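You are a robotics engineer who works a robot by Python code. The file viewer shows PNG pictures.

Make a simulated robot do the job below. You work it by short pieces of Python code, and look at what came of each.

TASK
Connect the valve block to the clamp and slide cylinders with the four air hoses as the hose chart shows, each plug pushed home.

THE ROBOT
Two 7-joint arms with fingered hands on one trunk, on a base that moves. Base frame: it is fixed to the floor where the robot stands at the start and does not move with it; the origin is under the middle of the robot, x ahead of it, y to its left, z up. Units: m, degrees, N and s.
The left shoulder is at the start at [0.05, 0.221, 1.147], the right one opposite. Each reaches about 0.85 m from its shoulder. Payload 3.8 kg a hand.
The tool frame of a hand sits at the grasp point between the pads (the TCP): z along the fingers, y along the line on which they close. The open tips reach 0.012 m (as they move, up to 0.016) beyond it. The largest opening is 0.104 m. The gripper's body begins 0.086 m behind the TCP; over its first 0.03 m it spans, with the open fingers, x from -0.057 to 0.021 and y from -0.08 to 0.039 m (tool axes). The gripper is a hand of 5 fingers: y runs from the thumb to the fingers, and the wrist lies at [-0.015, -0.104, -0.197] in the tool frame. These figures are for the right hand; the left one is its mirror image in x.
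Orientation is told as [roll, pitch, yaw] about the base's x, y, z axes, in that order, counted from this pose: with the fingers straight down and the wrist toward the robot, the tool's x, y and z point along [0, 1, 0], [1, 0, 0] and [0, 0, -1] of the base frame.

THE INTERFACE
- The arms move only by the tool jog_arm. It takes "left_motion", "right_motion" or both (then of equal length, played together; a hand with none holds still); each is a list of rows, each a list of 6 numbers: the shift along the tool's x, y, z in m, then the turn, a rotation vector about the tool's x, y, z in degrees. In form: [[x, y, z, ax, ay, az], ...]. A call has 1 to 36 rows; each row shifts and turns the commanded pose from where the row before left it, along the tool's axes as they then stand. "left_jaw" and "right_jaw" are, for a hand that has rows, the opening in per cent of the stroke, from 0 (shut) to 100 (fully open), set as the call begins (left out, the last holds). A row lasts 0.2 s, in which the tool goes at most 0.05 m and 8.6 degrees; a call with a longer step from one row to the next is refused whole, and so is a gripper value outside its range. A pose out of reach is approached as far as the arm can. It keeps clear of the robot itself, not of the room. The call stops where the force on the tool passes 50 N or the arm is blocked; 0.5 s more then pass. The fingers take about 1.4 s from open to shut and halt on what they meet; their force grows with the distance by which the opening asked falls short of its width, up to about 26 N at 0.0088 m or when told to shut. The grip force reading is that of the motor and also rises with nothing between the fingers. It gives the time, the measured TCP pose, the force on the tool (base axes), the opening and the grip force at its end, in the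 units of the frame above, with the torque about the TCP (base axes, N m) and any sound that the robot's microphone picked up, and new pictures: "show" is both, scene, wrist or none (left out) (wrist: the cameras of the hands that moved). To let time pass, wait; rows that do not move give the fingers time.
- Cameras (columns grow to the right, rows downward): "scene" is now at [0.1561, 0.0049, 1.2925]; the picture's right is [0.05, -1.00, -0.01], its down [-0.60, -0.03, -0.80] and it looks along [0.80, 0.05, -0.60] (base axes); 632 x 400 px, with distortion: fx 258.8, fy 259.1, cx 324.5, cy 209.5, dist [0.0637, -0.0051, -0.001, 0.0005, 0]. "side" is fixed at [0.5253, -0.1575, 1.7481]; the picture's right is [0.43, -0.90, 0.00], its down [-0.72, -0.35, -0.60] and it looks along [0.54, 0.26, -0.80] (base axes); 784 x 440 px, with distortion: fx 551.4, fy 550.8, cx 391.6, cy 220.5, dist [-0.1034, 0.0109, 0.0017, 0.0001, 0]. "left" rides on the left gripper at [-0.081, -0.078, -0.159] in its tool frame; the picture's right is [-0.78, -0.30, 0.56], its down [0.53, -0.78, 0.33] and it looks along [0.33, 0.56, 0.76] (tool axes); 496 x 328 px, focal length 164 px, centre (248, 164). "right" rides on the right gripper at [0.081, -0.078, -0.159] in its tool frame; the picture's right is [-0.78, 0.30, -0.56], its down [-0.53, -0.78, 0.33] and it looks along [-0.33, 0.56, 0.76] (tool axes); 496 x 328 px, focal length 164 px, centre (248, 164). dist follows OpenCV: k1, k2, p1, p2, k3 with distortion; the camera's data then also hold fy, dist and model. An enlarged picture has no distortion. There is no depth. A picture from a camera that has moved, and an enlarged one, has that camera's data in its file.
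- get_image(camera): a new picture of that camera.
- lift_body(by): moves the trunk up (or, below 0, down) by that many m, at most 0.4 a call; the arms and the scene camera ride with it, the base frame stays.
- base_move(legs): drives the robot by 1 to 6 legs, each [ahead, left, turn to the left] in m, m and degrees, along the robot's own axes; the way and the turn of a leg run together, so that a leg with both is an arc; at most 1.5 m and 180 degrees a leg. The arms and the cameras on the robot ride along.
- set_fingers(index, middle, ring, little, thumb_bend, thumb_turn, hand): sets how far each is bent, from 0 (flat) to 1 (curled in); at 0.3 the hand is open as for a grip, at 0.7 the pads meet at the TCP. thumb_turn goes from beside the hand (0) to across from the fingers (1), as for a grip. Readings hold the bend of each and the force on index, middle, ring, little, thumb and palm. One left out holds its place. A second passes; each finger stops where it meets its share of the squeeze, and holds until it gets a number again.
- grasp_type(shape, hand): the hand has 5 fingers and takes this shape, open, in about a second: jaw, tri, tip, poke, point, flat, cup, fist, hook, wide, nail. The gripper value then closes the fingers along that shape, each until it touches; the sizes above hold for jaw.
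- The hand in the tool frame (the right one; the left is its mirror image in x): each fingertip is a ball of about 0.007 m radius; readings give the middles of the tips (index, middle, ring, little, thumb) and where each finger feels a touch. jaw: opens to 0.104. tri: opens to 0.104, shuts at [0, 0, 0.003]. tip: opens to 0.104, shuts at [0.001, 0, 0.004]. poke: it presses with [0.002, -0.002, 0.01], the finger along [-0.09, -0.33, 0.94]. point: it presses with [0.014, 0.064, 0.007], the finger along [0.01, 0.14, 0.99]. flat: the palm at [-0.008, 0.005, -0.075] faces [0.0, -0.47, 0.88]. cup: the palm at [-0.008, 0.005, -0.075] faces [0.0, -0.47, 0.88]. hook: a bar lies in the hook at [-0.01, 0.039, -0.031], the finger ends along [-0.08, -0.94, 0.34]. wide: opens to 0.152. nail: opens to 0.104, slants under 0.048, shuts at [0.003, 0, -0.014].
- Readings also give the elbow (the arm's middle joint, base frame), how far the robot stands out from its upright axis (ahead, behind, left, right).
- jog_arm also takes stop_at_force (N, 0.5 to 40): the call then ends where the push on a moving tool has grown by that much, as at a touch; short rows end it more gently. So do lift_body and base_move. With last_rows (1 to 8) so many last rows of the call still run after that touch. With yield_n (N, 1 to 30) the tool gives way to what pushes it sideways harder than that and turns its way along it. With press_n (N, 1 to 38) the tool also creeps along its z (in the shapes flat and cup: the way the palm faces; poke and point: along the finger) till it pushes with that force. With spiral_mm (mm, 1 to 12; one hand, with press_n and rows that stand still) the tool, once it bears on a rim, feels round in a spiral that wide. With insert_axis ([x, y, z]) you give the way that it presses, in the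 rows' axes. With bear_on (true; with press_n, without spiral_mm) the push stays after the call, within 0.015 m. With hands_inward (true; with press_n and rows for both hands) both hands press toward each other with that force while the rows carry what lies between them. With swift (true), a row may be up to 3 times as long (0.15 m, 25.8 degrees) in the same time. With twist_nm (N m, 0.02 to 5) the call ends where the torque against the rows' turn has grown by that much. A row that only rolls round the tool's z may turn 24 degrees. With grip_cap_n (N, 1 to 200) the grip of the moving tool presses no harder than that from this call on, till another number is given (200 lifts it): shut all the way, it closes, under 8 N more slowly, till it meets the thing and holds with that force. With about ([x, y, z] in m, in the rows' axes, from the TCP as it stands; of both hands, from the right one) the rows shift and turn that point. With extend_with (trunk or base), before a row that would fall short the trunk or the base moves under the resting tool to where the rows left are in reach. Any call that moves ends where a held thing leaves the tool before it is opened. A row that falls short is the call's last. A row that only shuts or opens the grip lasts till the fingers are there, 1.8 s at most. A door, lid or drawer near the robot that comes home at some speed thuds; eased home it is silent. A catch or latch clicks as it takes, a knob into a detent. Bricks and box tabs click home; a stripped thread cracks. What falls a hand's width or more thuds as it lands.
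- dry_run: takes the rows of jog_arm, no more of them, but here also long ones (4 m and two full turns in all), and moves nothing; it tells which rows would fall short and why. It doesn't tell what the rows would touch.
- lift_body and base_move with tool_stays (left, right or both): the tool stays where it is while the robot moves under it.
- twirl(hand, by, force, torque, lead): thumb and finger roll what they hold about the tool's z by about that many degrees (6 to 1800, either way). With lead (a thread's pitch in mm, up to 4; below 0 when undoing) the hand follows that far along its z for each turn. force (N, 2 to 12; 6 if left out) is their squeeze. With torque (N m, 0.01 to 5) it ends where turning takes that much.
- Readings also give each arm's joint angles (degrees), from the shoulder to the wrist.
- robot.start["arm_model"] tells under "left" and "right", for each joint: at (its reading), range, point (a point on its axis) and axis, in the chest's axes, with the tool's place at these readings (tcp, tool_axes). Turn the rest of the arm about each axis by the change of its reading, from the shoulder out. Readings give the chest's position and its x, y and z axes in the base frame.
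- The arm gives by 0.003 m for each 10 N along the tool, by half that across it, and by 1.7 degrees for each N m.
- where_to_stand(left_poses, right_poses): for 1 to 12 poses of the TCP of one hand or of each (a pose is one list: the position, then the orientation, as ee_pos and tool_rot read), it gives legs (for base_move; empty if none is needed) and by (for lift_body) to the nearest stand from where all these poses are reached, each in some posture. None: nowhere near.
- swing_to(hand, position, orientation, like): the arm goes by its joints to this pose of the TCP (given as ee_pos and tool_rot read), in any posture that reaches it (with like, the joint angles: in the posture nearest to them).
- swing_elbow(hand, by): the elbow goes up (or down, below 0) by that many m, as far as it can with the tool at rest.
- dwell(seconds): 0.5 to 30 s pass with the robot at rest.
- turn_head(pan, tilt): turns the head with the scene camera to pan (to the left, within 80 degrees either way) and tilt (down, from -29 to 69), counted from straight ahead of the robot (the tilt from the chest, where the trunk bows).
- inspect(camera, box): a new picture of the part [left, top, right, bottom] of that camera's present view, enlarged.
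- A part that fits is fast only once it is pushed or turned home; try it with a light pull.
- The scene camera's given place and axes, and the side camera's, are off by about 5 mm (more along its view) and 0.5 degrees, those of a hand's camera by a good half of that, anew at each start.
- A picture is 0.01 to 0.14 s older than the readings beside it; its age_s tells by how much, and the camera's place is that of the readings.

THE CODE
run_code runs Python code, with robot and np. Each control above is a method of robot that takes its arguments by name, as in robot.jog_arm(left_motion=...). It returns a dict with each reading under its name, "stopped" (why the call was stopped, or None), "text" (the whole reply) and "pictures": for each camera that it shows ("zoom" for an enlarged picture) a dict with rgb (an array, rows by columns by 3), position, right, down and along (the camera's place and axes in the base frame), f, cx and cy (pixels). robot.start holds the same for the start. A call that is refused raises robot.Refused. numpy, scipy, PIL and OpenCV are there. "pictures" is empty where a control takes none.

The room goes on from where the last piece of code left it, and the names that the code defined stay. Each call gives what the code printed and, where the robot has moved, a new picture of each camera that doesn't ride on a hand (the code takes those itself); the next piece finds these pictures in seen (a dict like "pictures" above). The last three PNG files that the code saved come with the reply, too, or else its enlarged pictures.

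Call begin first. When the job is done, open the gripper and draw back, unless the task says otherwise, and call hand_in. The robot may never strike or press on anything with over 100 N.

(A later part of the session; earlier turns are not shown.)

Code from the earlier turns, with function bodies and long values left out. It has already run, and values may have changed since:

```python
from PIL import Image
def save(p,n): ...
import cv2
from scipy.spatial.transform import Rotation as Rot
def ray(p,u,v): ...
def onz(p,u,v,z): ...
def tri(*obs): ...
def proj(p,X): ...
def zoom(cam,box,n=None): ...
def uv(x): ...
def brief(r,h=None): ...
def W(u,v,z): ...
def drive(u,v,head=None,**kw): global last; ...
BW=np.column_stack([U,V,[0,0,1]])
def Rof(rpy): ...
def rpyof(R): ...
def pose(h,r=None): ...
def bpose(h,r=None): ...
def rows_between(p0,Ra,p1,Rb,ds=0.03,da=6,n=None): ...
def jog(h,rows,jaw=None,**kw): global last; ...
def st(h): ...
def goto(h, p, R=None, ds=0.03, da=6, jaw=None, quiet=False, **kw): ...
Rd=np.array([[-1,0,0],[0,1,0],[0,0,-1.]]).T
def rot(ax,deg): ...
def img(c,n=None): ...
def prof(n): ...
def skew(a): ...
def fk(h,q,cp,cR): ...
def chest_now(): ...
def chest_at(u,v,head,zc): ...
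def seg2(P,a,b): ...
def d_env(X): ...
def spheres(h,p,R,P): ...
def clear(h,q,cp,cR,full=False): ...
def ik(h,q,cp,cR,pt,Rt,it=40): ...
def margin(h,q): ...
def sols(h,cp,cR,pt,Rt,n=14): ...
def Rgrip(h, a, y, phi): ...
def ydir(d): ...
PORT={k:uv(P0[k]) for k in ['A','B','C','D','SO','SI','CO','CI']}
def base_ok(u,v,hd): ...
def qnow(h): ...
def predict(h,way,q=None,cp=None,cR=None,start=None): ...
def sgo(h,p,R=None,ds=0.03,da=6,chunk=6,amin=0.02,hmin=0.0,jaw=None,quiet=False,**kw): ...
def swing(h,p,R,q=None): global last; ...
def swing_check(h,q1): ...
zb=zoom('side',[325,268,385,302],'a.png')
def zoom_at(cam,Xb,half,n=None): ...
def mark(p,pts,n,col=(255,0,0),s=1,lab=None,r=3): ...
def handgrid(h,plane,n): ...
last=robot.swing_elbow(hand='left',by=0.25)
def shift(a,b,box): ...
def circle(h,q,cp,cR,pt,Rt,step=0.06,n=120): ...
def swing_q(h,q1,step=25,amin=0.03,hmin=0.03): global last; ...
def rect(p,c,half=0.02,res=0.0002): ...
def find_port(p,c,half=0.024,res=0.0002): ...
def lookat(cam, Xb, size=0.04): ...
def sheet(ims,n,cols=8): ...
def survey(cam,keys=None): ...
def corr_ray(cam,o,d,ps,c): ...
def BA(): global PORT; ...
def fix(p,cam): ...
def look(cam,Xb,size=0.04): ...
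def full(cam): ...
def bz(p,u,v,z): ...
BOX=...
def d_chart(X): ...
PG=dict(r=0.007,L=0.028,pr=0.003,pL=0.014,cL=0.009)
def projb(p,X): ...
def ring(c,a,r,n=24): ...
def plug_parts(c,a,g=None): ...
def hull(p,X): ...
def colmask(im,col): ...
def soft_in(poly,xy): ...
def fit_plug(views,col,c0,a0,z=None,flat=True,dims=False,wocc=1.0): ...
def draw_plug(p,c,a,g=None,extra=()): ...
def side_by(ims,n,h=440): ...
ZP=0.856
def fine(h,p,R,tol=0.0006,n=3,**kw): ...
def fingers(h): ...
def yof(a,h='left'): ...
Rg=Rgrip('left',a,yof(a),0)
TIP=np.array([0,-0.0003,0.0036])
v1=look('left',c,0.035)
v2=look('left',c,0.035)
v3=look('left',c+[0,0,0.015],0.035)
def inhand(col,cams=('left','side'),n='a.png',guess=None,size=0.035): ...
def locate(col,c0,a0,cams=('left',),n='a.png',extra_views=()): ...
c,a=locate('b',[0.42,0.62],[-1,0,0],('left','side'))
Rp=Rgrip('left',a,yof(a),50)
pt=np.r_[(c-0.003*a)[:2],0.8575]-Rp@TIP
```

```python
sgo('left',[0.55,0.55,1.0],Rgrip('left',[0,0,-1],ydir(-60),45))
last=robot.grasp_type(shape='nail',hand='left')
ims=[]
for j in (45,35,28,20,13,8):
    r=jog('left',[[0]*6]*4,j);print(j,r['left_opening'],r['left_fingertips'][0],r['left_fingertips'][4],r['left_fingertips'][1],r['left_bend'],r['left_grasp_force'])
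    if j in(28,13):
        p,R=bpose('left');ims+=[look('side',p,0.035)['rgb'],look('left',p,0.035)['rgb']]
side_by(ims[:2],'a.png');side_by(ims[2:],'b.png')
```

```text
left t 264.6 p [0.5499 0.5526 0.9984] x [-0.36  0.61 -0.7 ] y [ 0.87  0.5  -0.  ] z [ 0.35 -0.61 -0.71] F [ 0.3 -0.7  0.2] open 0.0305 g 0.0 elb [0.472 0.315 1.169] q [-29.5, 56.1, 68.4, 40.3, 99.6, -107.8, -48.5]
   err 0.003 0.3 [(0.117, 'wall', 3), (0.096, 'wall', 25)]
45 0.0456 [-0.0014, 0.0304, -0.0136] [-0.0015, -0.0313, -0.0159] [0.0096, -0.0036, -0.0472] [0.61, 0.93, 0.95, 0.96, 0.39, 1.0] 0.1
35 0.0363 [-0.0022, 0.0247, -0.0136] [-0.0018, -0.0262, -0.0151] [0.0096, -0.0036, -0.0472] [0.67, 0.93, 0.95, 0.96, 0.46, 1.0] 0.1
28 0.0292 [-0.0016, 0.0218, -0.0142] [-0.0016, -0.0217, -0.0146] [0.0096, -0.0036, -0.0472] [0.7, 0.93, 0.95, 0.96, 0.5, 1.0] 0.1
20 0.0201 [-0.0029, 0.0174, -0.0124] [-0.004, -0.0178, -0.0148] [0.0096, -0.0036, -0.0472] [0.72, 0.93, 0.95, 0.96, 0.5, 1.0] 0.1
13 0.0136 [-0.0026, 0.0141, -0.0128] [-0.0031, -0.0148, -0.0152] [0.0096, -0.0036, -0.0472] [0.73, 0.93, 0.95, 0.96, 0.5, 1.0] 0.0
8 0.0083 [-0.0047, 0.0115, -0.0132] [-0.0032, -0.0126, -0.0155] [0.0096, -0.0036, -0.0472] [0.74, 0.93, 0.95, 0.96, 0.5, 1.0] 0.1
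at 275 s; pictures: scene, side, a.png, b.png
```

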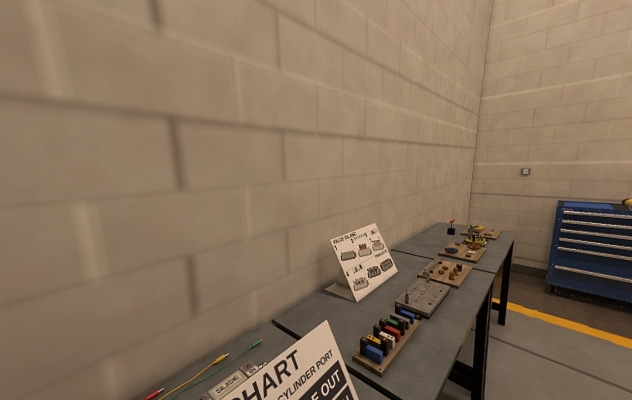

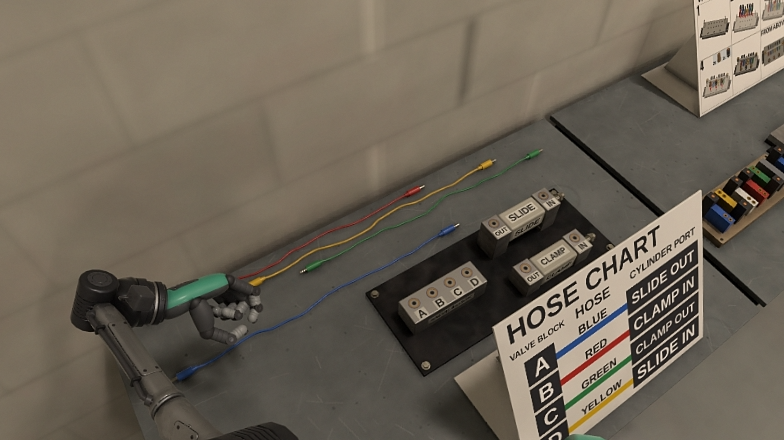

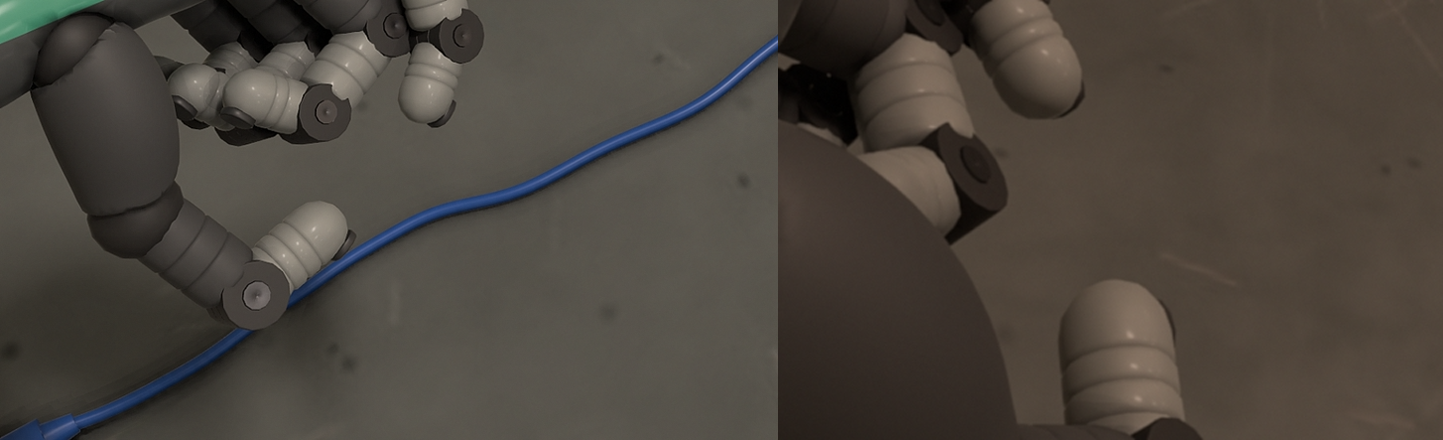

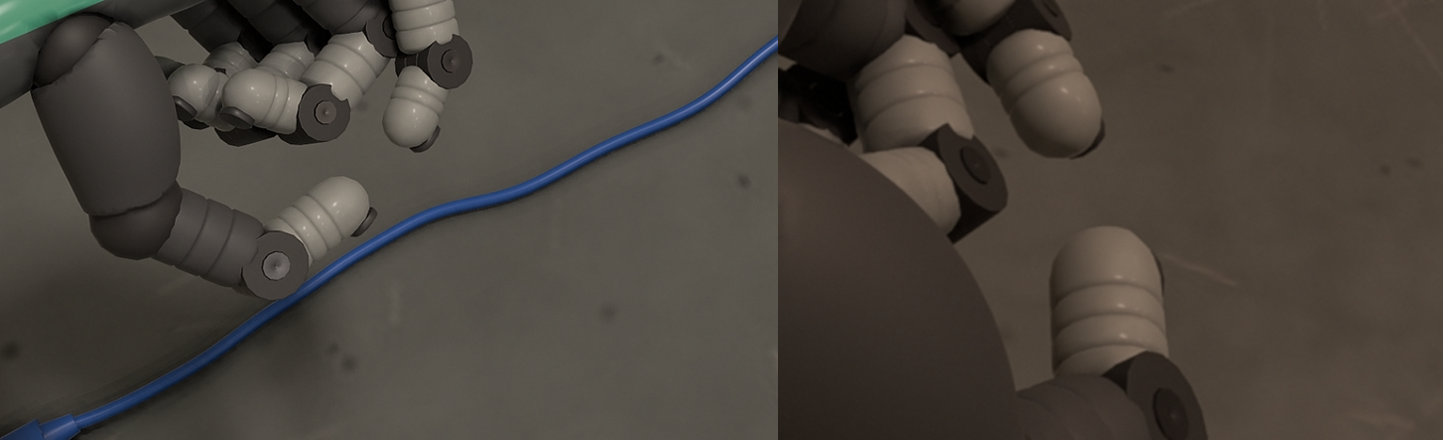

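```python
last=robot.grasp_type(shape='tip',hand='left')
r=jog('left',[[0]*6]*3,27)
sgo('left',[0.47,0.6,0.96],Rd)
sgo('left',pt+[0,0,0.05],Rp);fine('left',pt+[0,0,0.05],Rp)
c,a=locate('b',c,a,('left','side'),'a.png')
fingers('left')
```

```text
left t 284.3 p [0.4713 0.5998 0.9612] x [-1.    0.01 -0.  ] y [ 0.01  1.   -0.  ] z [ 0. -0. -1.] F [-0.2 -0.2 -0.8] open 0.0282 g 0.0 elb [0.41  0.173 1.125] q [-47.3, 26.8, 73.2, 98.4, 46.4, -62.9, 13.6]
   err 0.0018 0.4 [(0.136, 'wall', 1), (0.205, 'wall', 26)]
left t 287.1 p [0.426  0.6158 0.9086] x [-0.64 -0.    0.77] y [-0.  1. -0.] z [-0.77 -0.   -0.64] F [ 1.1 -0.3 -0.4] open 0.0282 g 0.0 elb [0.423 0.23  1.136] q [-46.3, 39.8, 44.1, 90.5, -3.7, -72.8, 31.7]
   err 0.0013 0.3 [(0.067, 'table', 0), (0.123, 'table', 26)]
plug [0.4199 0.6165 0.856 ] [-0.9978 -0.0658  0.    ]
left open 0.0282 grip 0.1 tips [-0.0013, 0.0207, 0.004] [0.0004, -0.0219, 0.003] ff [0.0, 0.0, 0.0, 0.0, 0.1, 0.0] F [-0.5  0.6 -0.5]
at 289 s; pictures: scene, side, a.png
```

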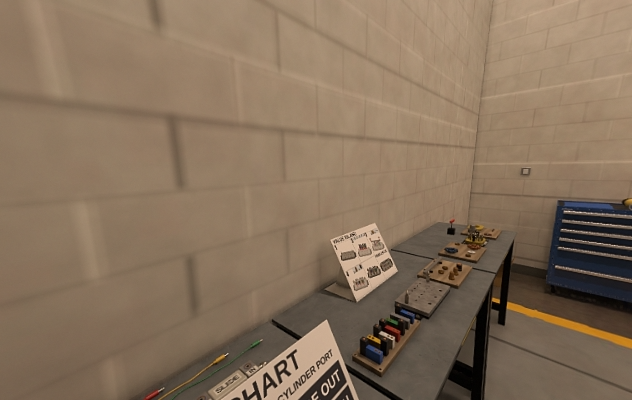

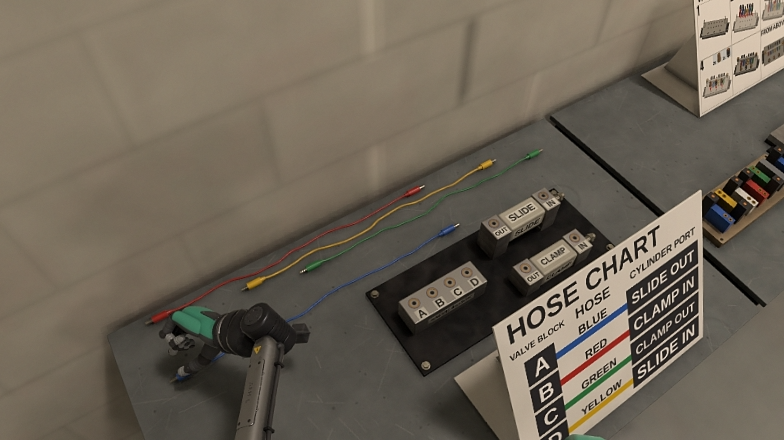

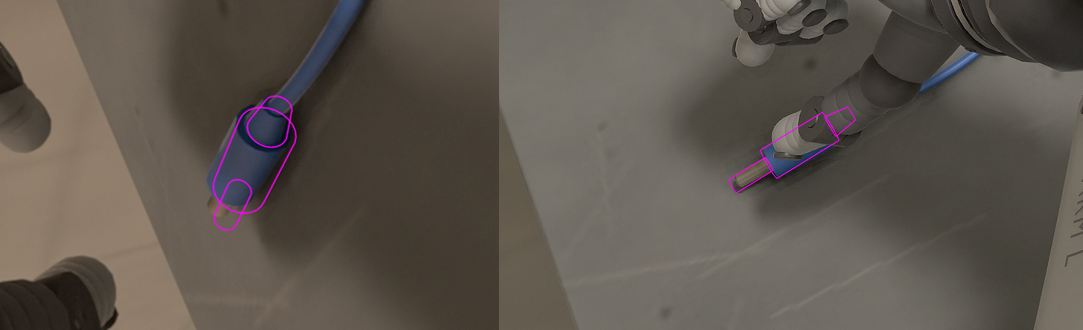

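```python
c,a=np.array([0.4208,0.6157,ZP]),np.array([-1,0,0.])
Rp=Rgrip('left',a,yof(a),50);pt=np.r_[(c-0.003*a)[:2],0.8565]-Rp@TIP
def tipsb(h='left'):
    p,R=bpose(h);t=last[h+'_fingertips'];return p+R@np.array(t[0]),p+R@np.array(t[4])
goto('left',pt+[0,0,0.012],Rp,ds=0.01);fine('left',pt+[0,0,0.012],Rp)
goto('left',pt+[0,0,-0.003],Rp,ds=0.002,stop_at_force=4);fingers('left');print(tipsb())
r=jog('left',[[0]*6]*2);fingers('left');print(tipsb())
v1=look('left',c,0.03);s1=look('side',c,0.03)
side_by([draw_plug(v1,c,a,extra=tipsb()),draw_plug(s1,c,a,extra=tipsb())],'a.png')
```

```text
left t 292.3 p [0.4265 0.6151 0.8711] x [-0.64 -0.    0.77] y [-0.  1.  0.] z [-0.77 -0.   -0.64] F [-0.5 -0.1  0.1] open 0.0282 g 0.0 elb [0.435 0.233 1.125] q [-42.7, 40.0, 38.3, 84.6, -6.5, -69.4, 35.9]
STOPPED: stopped in row 8 (left hand): the force on the tool changed by as much as was asked; the commanded pose now lies on the row's line, as far along as the tool got
left t 296.1 p [0.4288 0.6165 0.8603] x [-0.64 -0.    0.77] y [-0.01  1.    0.  ] z [-0.77 -0.   -0.64] F [0.2 0.  1.3] open 0.0293 g 0.1 elb [0.441 0.238 1.12 ] q [-40.6, 40.1, 36.5, 82.3, -7.6, -68.5, 36.7]
left open 0.0293 grip 0.1 tips [-0.0002, 0.0207, 0.0039] [0.0004, -0.0219, 0.003] ff [1.1, 0.1, 0.0, 0.0, 0.2, 0.1] F [0.2 0.  1.3]
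(array([0.4258, 0.6372, 0.8576]), array([0.4263, 0.5946, 0.8587]))
left open 0.0258 grip 0.0 tips [-0.0002, 0.0207, 0.0039] [0.0009, -0.021, 0.0036] ff [0.0, 0.0, 0.1, 0.0, 1.1, 0.0] F [ 0.6 -0.8  0.8]
(array([0.4256, 0.6368, 0.8573]), array([0.4254, 0.5951, 0.8584]))
at 297 s; pictures: scene, side, a.png
```

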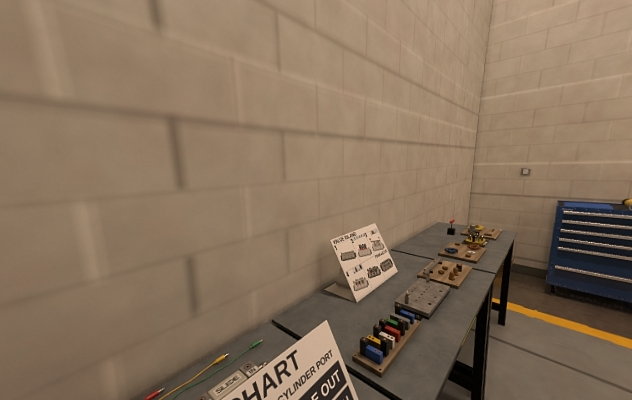

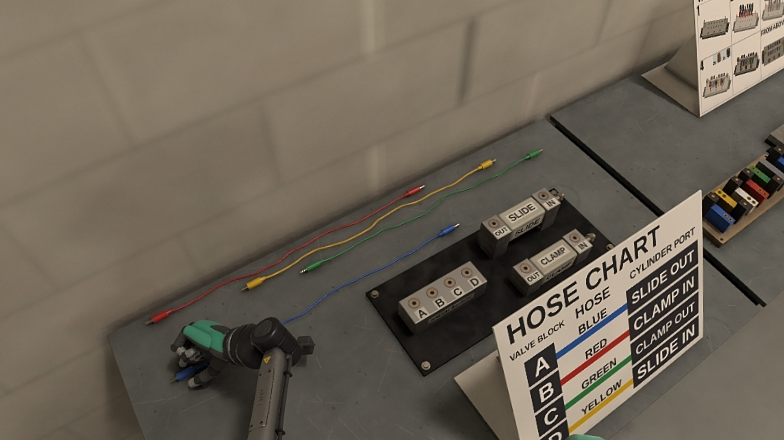

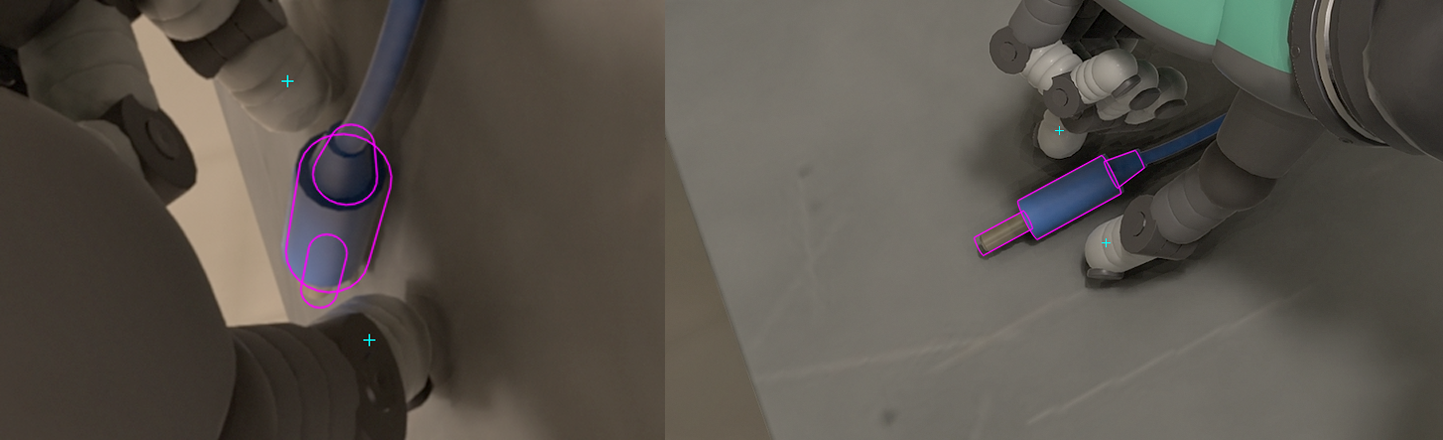

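```python
def tv(d,h='left'): return [float(x) for x in bpose(h)[1].T@np.array(d,float)]
r=jog('left',[tv([-0.0015,0,0])+[0,0,0]]+[[0]*6]*4,press_n=4,insert_axis=tv([0,0,-1]));fingers('left');print(tipsb())
r=jog('left',[[0]*6]*3,0,grip_cap_n=8,press_n=4,insert_axis=tv([0,0,-1]));fingers('left');print(tipsb())
v1=look('left',c,0.03);s1=look('side',c,0.03)
side_by([draw_plug(v1,c,a,extra=tipsb()),draw_plug(s1,c,a,extra=tipsb())],'a.png')
p,R=bpose('left');ihc,iha=R.T@(c-p),R.T@a
goto('left',p+[0,0,0.02],R,ds=0.005);fingers('left')
p,R=bpose('left');c1,a1=p+R@ihc,R@iha
v1=look('left',c1,0.03);s1=look('side',c1,0.03)
side_by([draw_plug(v1,c1,a1,extra=tipsb()),draw_plug(s1,c1,a1,extra=tipsb())],'b.png');print(ihc,iha)
```

```text
left open 0.0282 grip 0.0 tips [-0.0002, 0.0207, 0.0039] [0.0, -0.0221, 0.0026] ff [0.0, 0.1, 0.0, 0.0, 3.3, 0.1] F [ 0.7 -0.4  3.8]
(array([0.4229, 0.6363, 0.8571]), array([0.424 , 0.5935, 0.8582]))
left open 0.0078 grip 8.0 tips [-0.0006, 0.0112, 0.0048] [0.0, -0.0145, 0.0025] ff [5.9, 0.0, 0.0, 0.1, 1.1, 0.0] F [0.  1.3 4. ]
(array([0.4235, 0.6286, 0.8569]), array([0.4249, 0.6029, 0.8587]))
left t 304.2 p [0.4255 0.6163 0.8784] x [-0.64 -0.    0.77] y [0. 1. 0.] z [-0.77  0.   -0.64] F [ 0.3  0.5 -0.1] open 0.0068 g 3.5 elb [0.434 0.234 1.127] q [-43.0, 39.7, 39.7, 85.6, -6.2, -69.7, 34.8]
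left open 0.0068 grip 3.5 tips [-0.0012, 0.0086, 0.0043] [0.0, -0.0145, 0.0025] ff [3.9, 0.0, 0.0, 0.0, 3.6, 0.1] F [ 0.3  0.5 -0.1]
[ 0.0005 -0.0017  0.0074] [0.6414 0.0017 0.7672]
at 305 s; pictures: scene, side, a.png, b.png
```

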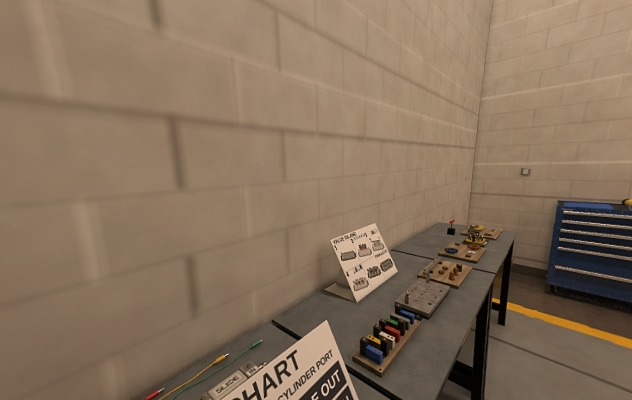

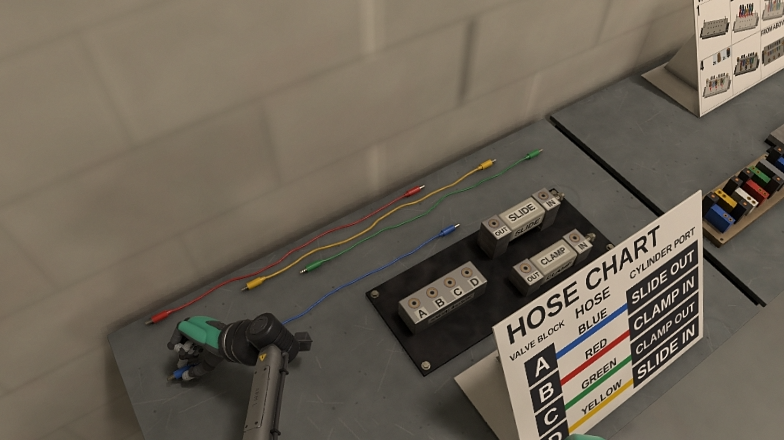

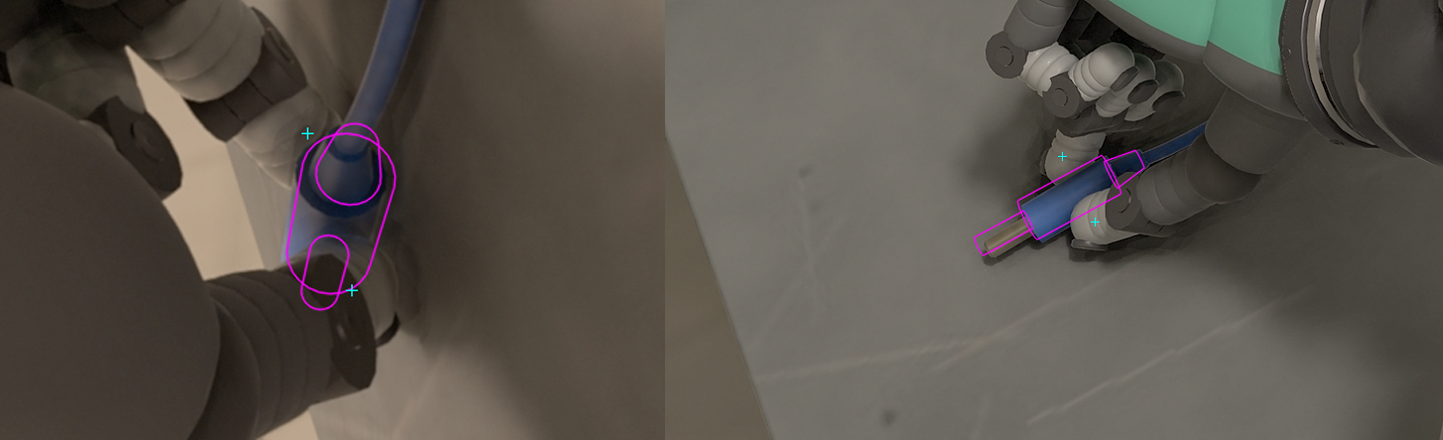

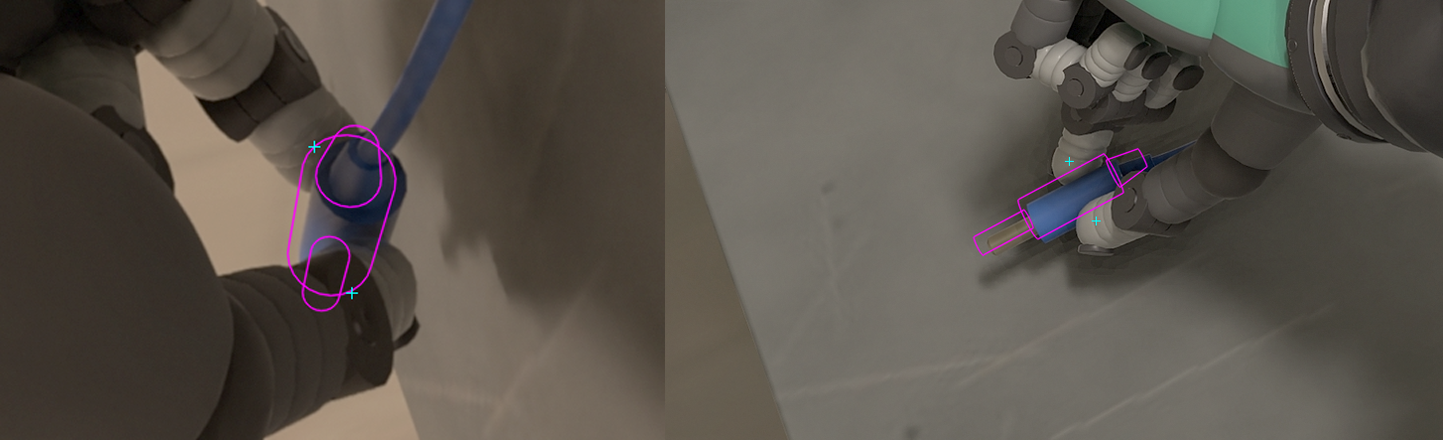

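```python
def show(ihc,iha,n='a.png',cams=('left','side'),size=0.035,extra=()):
    p,R=bpose('left');c1,a1=p+R@ihc,R@iha
    vs=[v for v in(look(cm,c1,size) for cm in cams) if v is not None]
    side_by([draw_plug(v,c1,a1,extra=list(tipsb())+list(extra)) for v in vs],n);return vs
ihc=np.array([-0.002,-0.003,0.0075])
sgo('left',[0.48,0.60,0.93],Rd,ds=0.015,da=4);fingers('left');show(ihc,iha,'a.png')
sgo('left',[0.56,0.58,0.94],Rgrip('left',[0,0,-1],ydir(-30),50),ds=0.015,da=4);fingers('left');vs=show(ihc,iha,'b.png')
```

```text
left t 310.3 p [0.4804 0.6007 0.9296] x [-1.  0.  0.] y [ 0.    1.   -0.01] z [-0.   -0.01 -1.  ] F [-0.2  0.2  0.1] open 0.0051 g 3.3 elb [0.408 0.172 1.126] q [-47.5, 27.1, 68.3, 96.5, 44.5, -58.3, 16.5]
   err 0.0009 0.3 [(0.107, 'table', 10), (0.192, 'table', 26)]
left open 0.0051 grip 3.3 tips [-0.0013, 0.0099, 0.0049] [0.0, -0.0145, 0.0025] ff [3.3, 0.0, 0.0, 0.0, 3.1, 0.0] F [-0.2  0.2  0.1]
left t 315.3 p [0.5599 0.5808 0.9398] x [-0.66  0.38 -0.64] y [0.5  0.87 0.  ] z [ 0.56 -0.32 -0.77] F [-0.  -0.4  0.3] open 0.0051 g 3.5 elb [0.446 0.236 1.115] q [-34.2, 36.8, 71.8, 64.0, 96.7, -78.4, -29.1]
   err 0.0008 0.3 [(0.091, 'table', 7), (0.154, 'table', 26)]
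left open 0.0051 grip 3.5 tips [-0.0013, 0.0099, 0.0049] [0.0, -0.0145, 0.0025] ff [3.3, 0.0, 0.0, 0.0, 3.1, 0.0] F [-0.  -0.4  0.3]
at 316 s; pictures: scene, side, a.png, b.png
```

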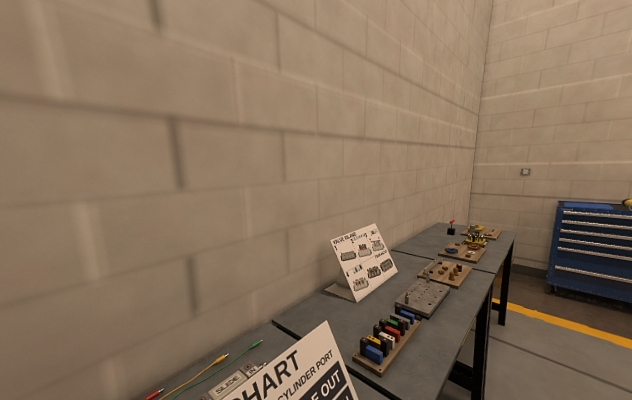

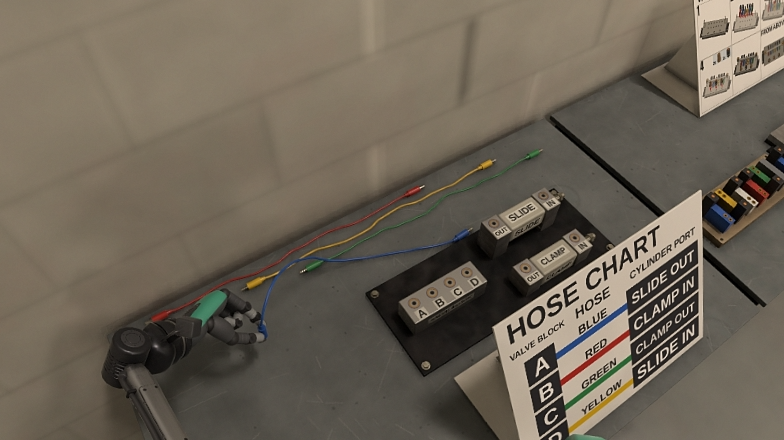

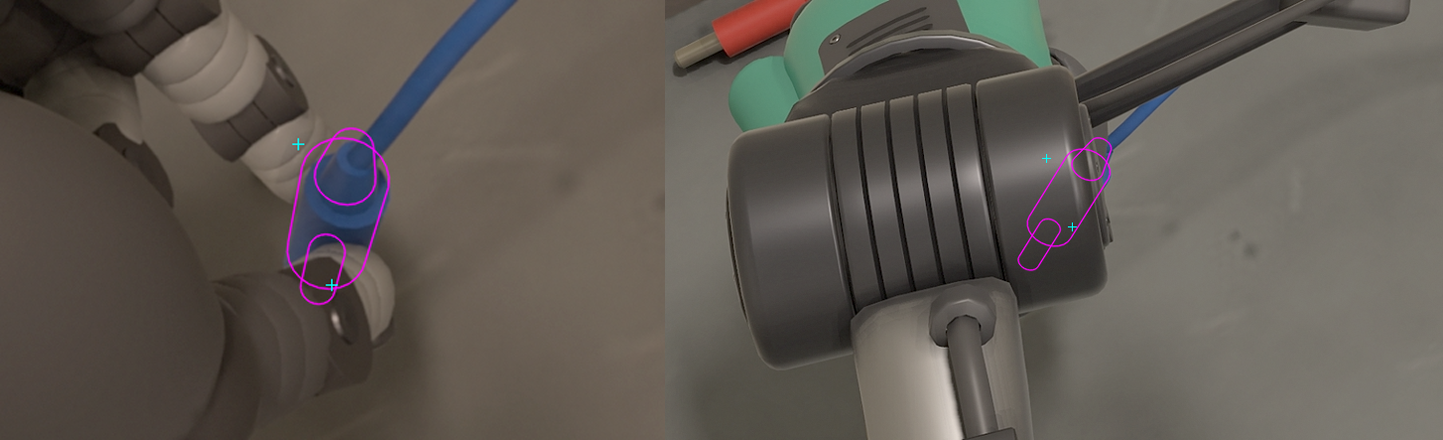

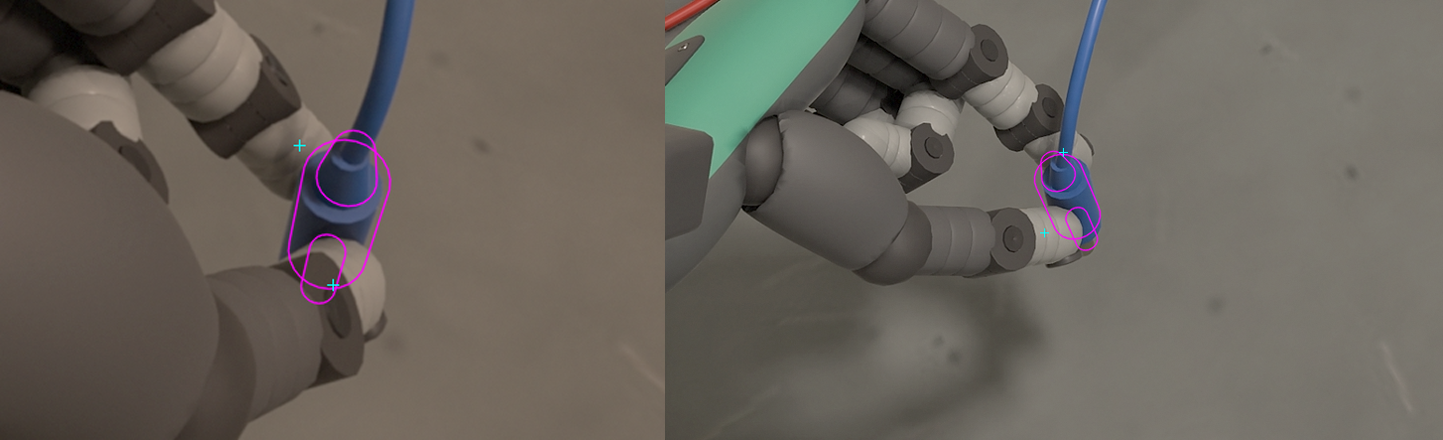

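```python
Ri=bpose('left')[1]
sgo('left',[0.54,0.58,0.895],Ri,ds=0.015)
ims=[]
for cap in (6,10,14):
    r=jog('left',[[0]*6]*5,0,grip_cap_n=cap);fingers('left')
    p,R=bpose('left');c1,a1=p+R@ihc,R@iha
    ims.append(np.vstack([cv2.resize(draw_plug(look(cm,c1,0.02),c1,a1,extra=tipsb()),(500,310)) for cm in('left','side')]))
side_by(ims,'a.png',620)
```

```text
left t 318.7 p [0.5423 0.5796 0.8967] x [-0.66  0.38 -0.64] y [0.5  0.87 0.  ] z [ 0.56 -0.32 -0.76] F [-0.1  0.5 -0.3] open 0.0055 g 3.7 elb [0.461 0.248 1.113] q [-30.4, 38.9, 69.8, 51.7, 96.6, -78.8, -38.6]
   err 0.0029 0.1 [(0.047, 'table', 7), (0.111, 'table', 26)]
left open 0.0067 grip 2.7 tips [-0.0009, 0.0095, 0.004] [0.0, -0.0145, 0.0025] ff [3.3, 0.0, 0.0, 0.1, 3.2, 0.0] F [-0.5 -0.1  0.1]
left open 0.0068 grip 4.1 tips [-0.0008, 0.01, 0.0051] [-0.0003, -0.0129, 0.0022] ff [4.4, 0.0, 0.0, 0.1, 4.2, 0.0] F [0.2 0.8 0.4]
left open 0.0061 grip 6.6 tips [-0.0008, 0.0087, 0.0047] [-0.0003, -0.0129, 0.0022] ff [6.2, 0.0, 0.0, 0.0, 5.9, 0.0] F [ 0.7 -0.6 -0.2]
at 323 s; pictures: scene, side, a.png
```

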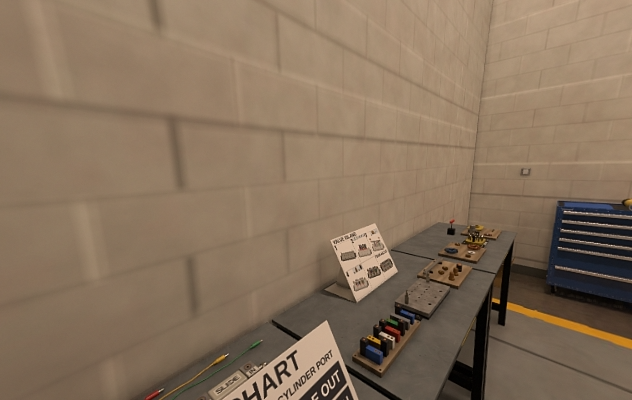

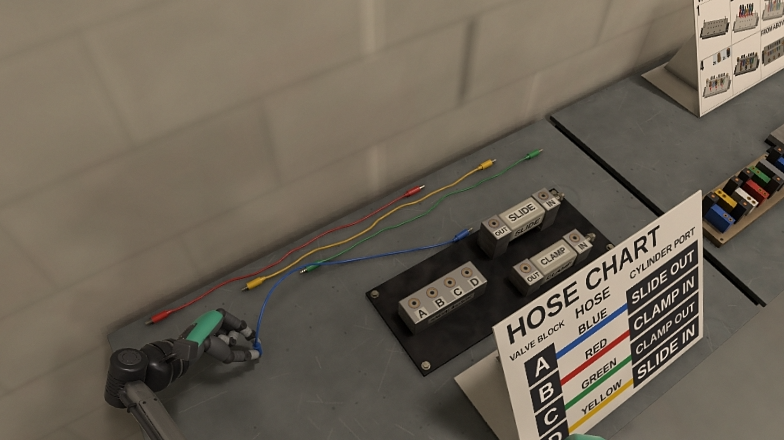

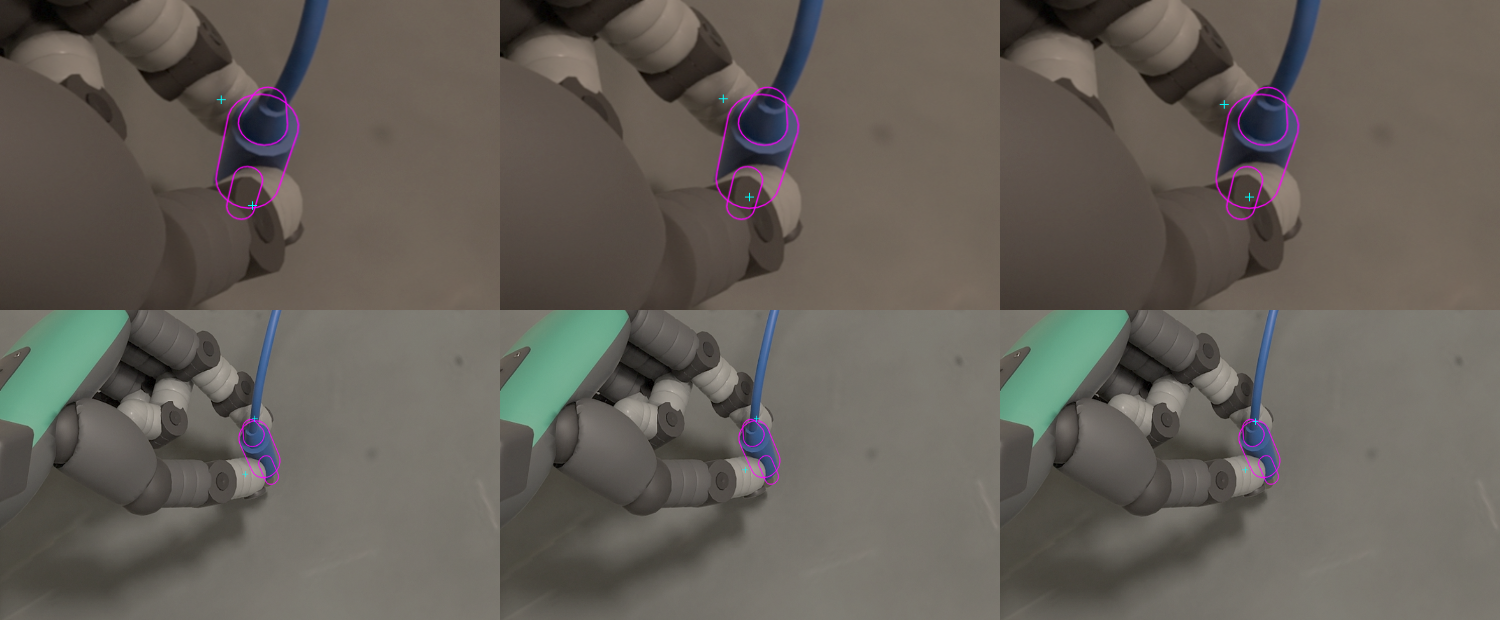

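```python
r=jog('left',[[0]*6]*5,0,grip_cap_n=22);fingers('left')
Ri=Rgrip('left',[0,0,-1],ydir(-75),50)
sgo('left',[0.62,0.56,0.95],Rgrip('left',[0,0,-1],ydir(-50),50),ds=0.015,da=4)
sgo('left',[0.72,0.54,0.96],Ri,ds=0.015,da=4);fingers('left')
def big(cam,X,half_px,n=None):
    p=img(cam);c=proj(fix(p,cam),BW@np.array(X));H,Wd=p['rgb'].shape[:2];hh=half_px*H/Wd
    x0=np.clip(c[0]-half_px,0,Wd-2*half_px);y0=np.clip(c[1]-hh,0,H-2*hh)
    return fix(zoom(cam,[x0,y0,x0+2*half_px,y0+2*hh]),cam)
def bright(im): return (255*(im/255.)**0.65).astype(np.uint8)
p,R=bpose('left');c1,a1=p+R@ihc,R@iha
vL=big('left',c1,30);vS=big('side',c1,28)
Image.fromarray(bright(vL['rgb'])).save('a.png');Image.fromarray(bright(vS['rgb'])).save('b.png')
vY=big('side',[0.596,0.72,ZP],24);cy,ay,g=fit_plug([vY],'y',np.array([0.596,0.72,ZP]),[-1,0,0],z=ZP);print(cy,ay)
Image.fromarray(draw_plug(vY,cy,ay)).save('c.png')
```

```text
left open 0.0057 grip 10.2 tips [-0.0022, 0.0093, 0.0044] [-0.0003, -0.0129, 0.0022] ff [9.9, 0.0, 0.1, 0.1, 9.5, 0.0] F [ 0.8  0.5 -0.3]
left t 328.4 p [0.617  0.5601 0.9498] x [-0.49  0.59 -0.64] y [0.77 0.64 0.  ] z [ 0.41 -0.49 -0.77] F [ 0.6 -0.4  0. ] open 0.0054 g 9.8 elb [0.463 0.272 1.124] q [-29.6, 44.1, 62.7, 61.2, 99.2, -88.2, -37.2]
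   err 0.003 0.1 [(0.1, 'table', 7), (0.134, 'wall', 26)]
left t 331.1 p [0.7222 0.5398 0.9605] x [-0.2   0.74 -0.64] y [0.96 0.26 0.  ] z [ 0.17 -0.62 -0.77] F [ 0.8 -0.1  0.6] open 0.0048 g 9.9 elb [0.519 0.324 1.137] q [-11.8, 53.6, 39.8, 56.7, 100.2, -96.3, -43.9]
   err 0.0023 0.3 [(0.098, 'valve', 10), (0.073, 'wall', 25)]
left open 0.0048 grip 9.9 tips [-0.0015, 0.0084, 0.0048] [-0.0001, -0.013, 0.0024] ff [10.1, 0.0, 0.0, 0.1, 9.7, 0.0] F [ 0.8 -0.1  0.6]
[0.6098 0.7141 0.856 ] [-0.9911  0.1331  0.    ]
at 332 s; pictures: scene, side, a.png, b.png, c.png
```

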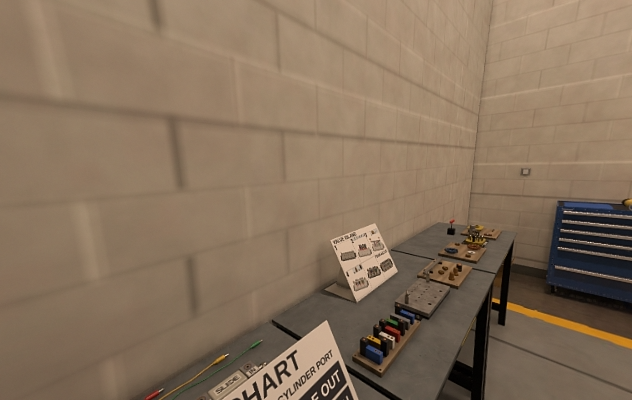

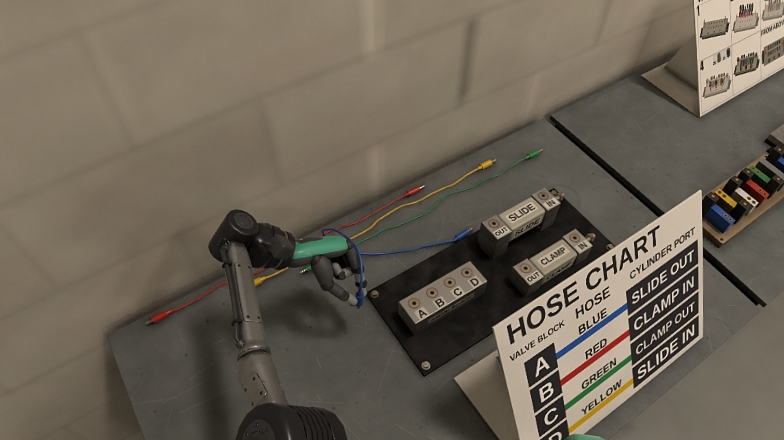

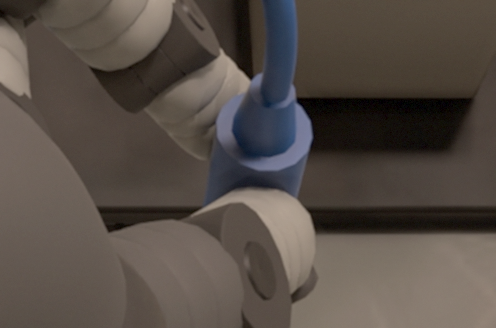

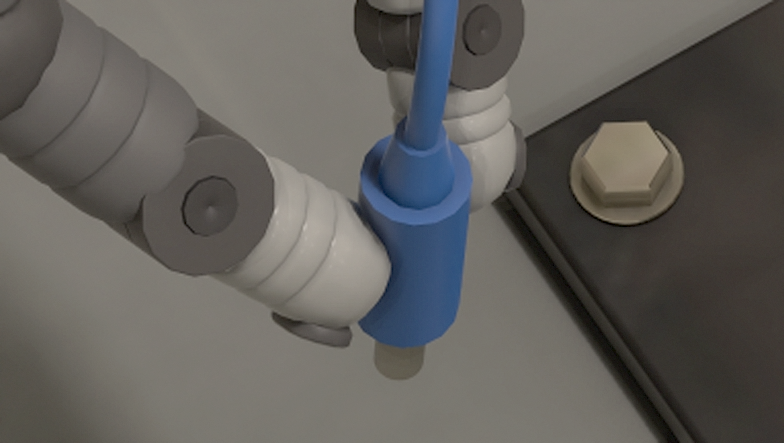

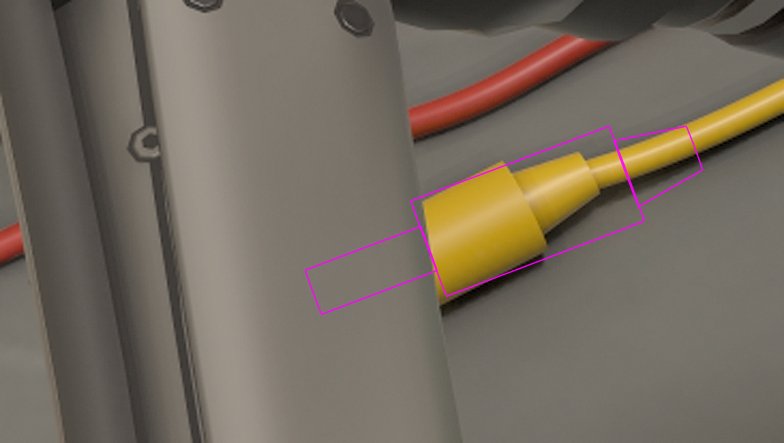

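```python
zbf=fix(zb,'side')
q=[bz(zbf,*x,ZP) for x in [(178,274),(262,229),(423,143),(479,110)]];print([round(float(np.linalg.norm(q[i]-q[i+1])),4) for i in range(3)])
def rayb(p,u,v):
    o,d=ray(p,u,v);return BW.T@o,BW.T@d
def solve_ih(rear,tip,a_guess):
    X,e=tri(*rear);X=uv(X);o,d=rayb(*tip);Lr=PG['L']+PG['pL']
    b=d@(X-o);disc=Lr**2-(np.sum((X-o)**2)-b*b);cands=[o+d*(b+s*np.sqrt(max(disc,0))) for s in(1,-1)]
    T=max(cands,key=lambda t:(t-X)@a_guess);a=(T-X)/np.linalg.norm(T-X);print('tri err',np.round(e,4),'axis',a,'tilt',np.degrees(np.arccos(-a[2])).round(1))
    return X+a*PG['L']/2,a
PG['pL']=0.014
c1,a1=solve_ih([(vL,263,131),(vS,415,180)],(vS,399,360),np.array([0,0,-1]))
side_by([draw_plug(vL,c1,a1,extra=tipsb()),draw_plug(vS,c1,a1,extra=tipsb())],'a.png')
p,R=bpose('left');print(R.T@(c1-p),R.T@a1)
```

```text
[0.0137, 0.0265, 0.0096]
tri err [0.0005 0.0005] axis [-0.0925  0.0166 -0.9956] tilt 5.4
[ 0.0005 -0.0026  0.0103] [ 0.6695 -0.0866  0.7377]
at 332 s; pictures: a.png
```

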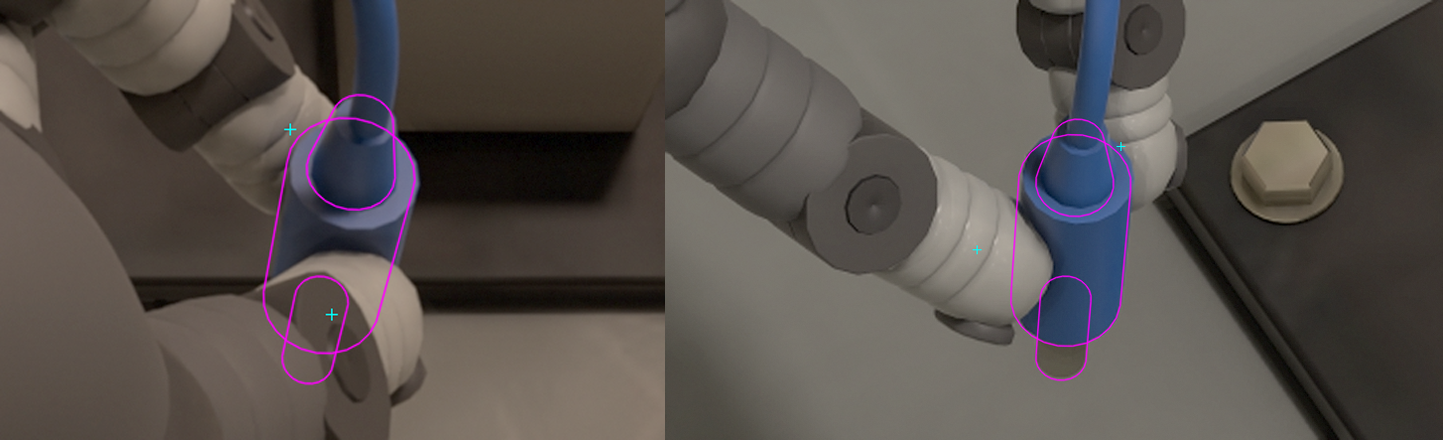

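```python
PG.update(L=0.0263,pL=0.0137)
ihc,iha=R.T@(c1-p),R.T@a1
def align(a_from,a_to):
    ax=np.cross(a_from,a_to);s=np.linalg.norm(ax)
    return np.eye(3) if s<1e-9 else Rot.from_rotvec(ax/s*np.arctan2(s,a_from@a_to)).as_matrix()
def ins_pose(k,yd,h_tip,off=(0,0)):
    ph=np.degrees(np.arctan2(iha[2],iha[0]));Rn=Rgrip('left',[0,0,-1],ydir(yd),ph)
    Rn=align(Rn@iha,np.array([0,0,-1.]))@Rn
    tip=ihc+iha*(PG['L']/2+PG['pL'])
    return PORT[k]+[off[0],off[1],h_tip]-Rn@tip,Rn
def tip_now():
    p,R=bpose('left');return p+R@(ihc+iha*(PG['L']/2+PG['pL'])),R@iha
def check(k,n='a.png',hs=28,hl=30):
    p,R=bpose('left');c1,a1=p+R@ihc,R@iha
    vL=big('left',c1,hl);vS=big('side',c1+a1*0.01,hs)
    side_by([draw_plug(vL,c1,a1,extra=[PORT[k]]),draw_plug(vS,c1,a1,extra=[PORT[k]])],n,443)
    t,a=tip_now();print('tip-port mm',((t-PORT[k])*1000).round(1),'axis',a.round(3));return vL,vS
pi_,Ri=ins_pose('A',-70,0.01);print(predict('left',[(pi_+[0,0,0.02],Ri),(pi_-[0,0,0.025],Ri)]))
sgo('left',pi_+[0,0,0.02],Ri,ds=0.015,da=4)
goto('left',pi_,Ri,ds=0.01);fine('left',pi_,Ri);fingers('left')
vL,vS=check('A')
```

```text
{'ok': True, 'hand': (0.037, 'valve', 8), 'arm': (0.082, 'wall', 25), 'margin': 20.6, 'q': array([ -8.,  43.,  35.,  66.,  99., -85., -38.])}
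left t 336.1 p [0.808  0.5053 0.9698] x [-0.19  0.71 -0.67] y [0.94 0.34 0.09] z [ 0.29 -0.61 -0.73] F [-0.1  0.4  0. ] open 0.0048 g 9.7 elb [0.521 0.299 1.104] q [-12.3, 45.5, 38.6, 73.3, 101.1, -86.0, -32.0]
   err 0.0013 0.4 [(0.078, 'valve', 9), (0.119, 'wall', 25)]
left t 337.2 p [0.8067 0.5068 0.9497] x [-0.2   0.72 -0.67] y [0.94 0.34 0.09] z [ 0.29 -0.61 -0.74] F [-0.   0.6 -0.5] open 0.0048 g 10.0 elb [0.529 0.298 1.098] q [-11.1, 44.9, 36.8, 70.6, 100.2, -85.2, -34.8]
left open 0.0048 grip 9.8 tips [-0.0015, 0.0084, 0.0048] [-0.0001, -0.013, 0.0024] ff [9.8, 0.0, 0.0, 0.1, 9.5, 0.0] F [-0.  -0.5 -0.7]
tip-port mm [ 0.7 -0.9  9. ] axis [-0.001  0.006 -1.   ]
at 339 s; pictures: scene, side, a.png
```

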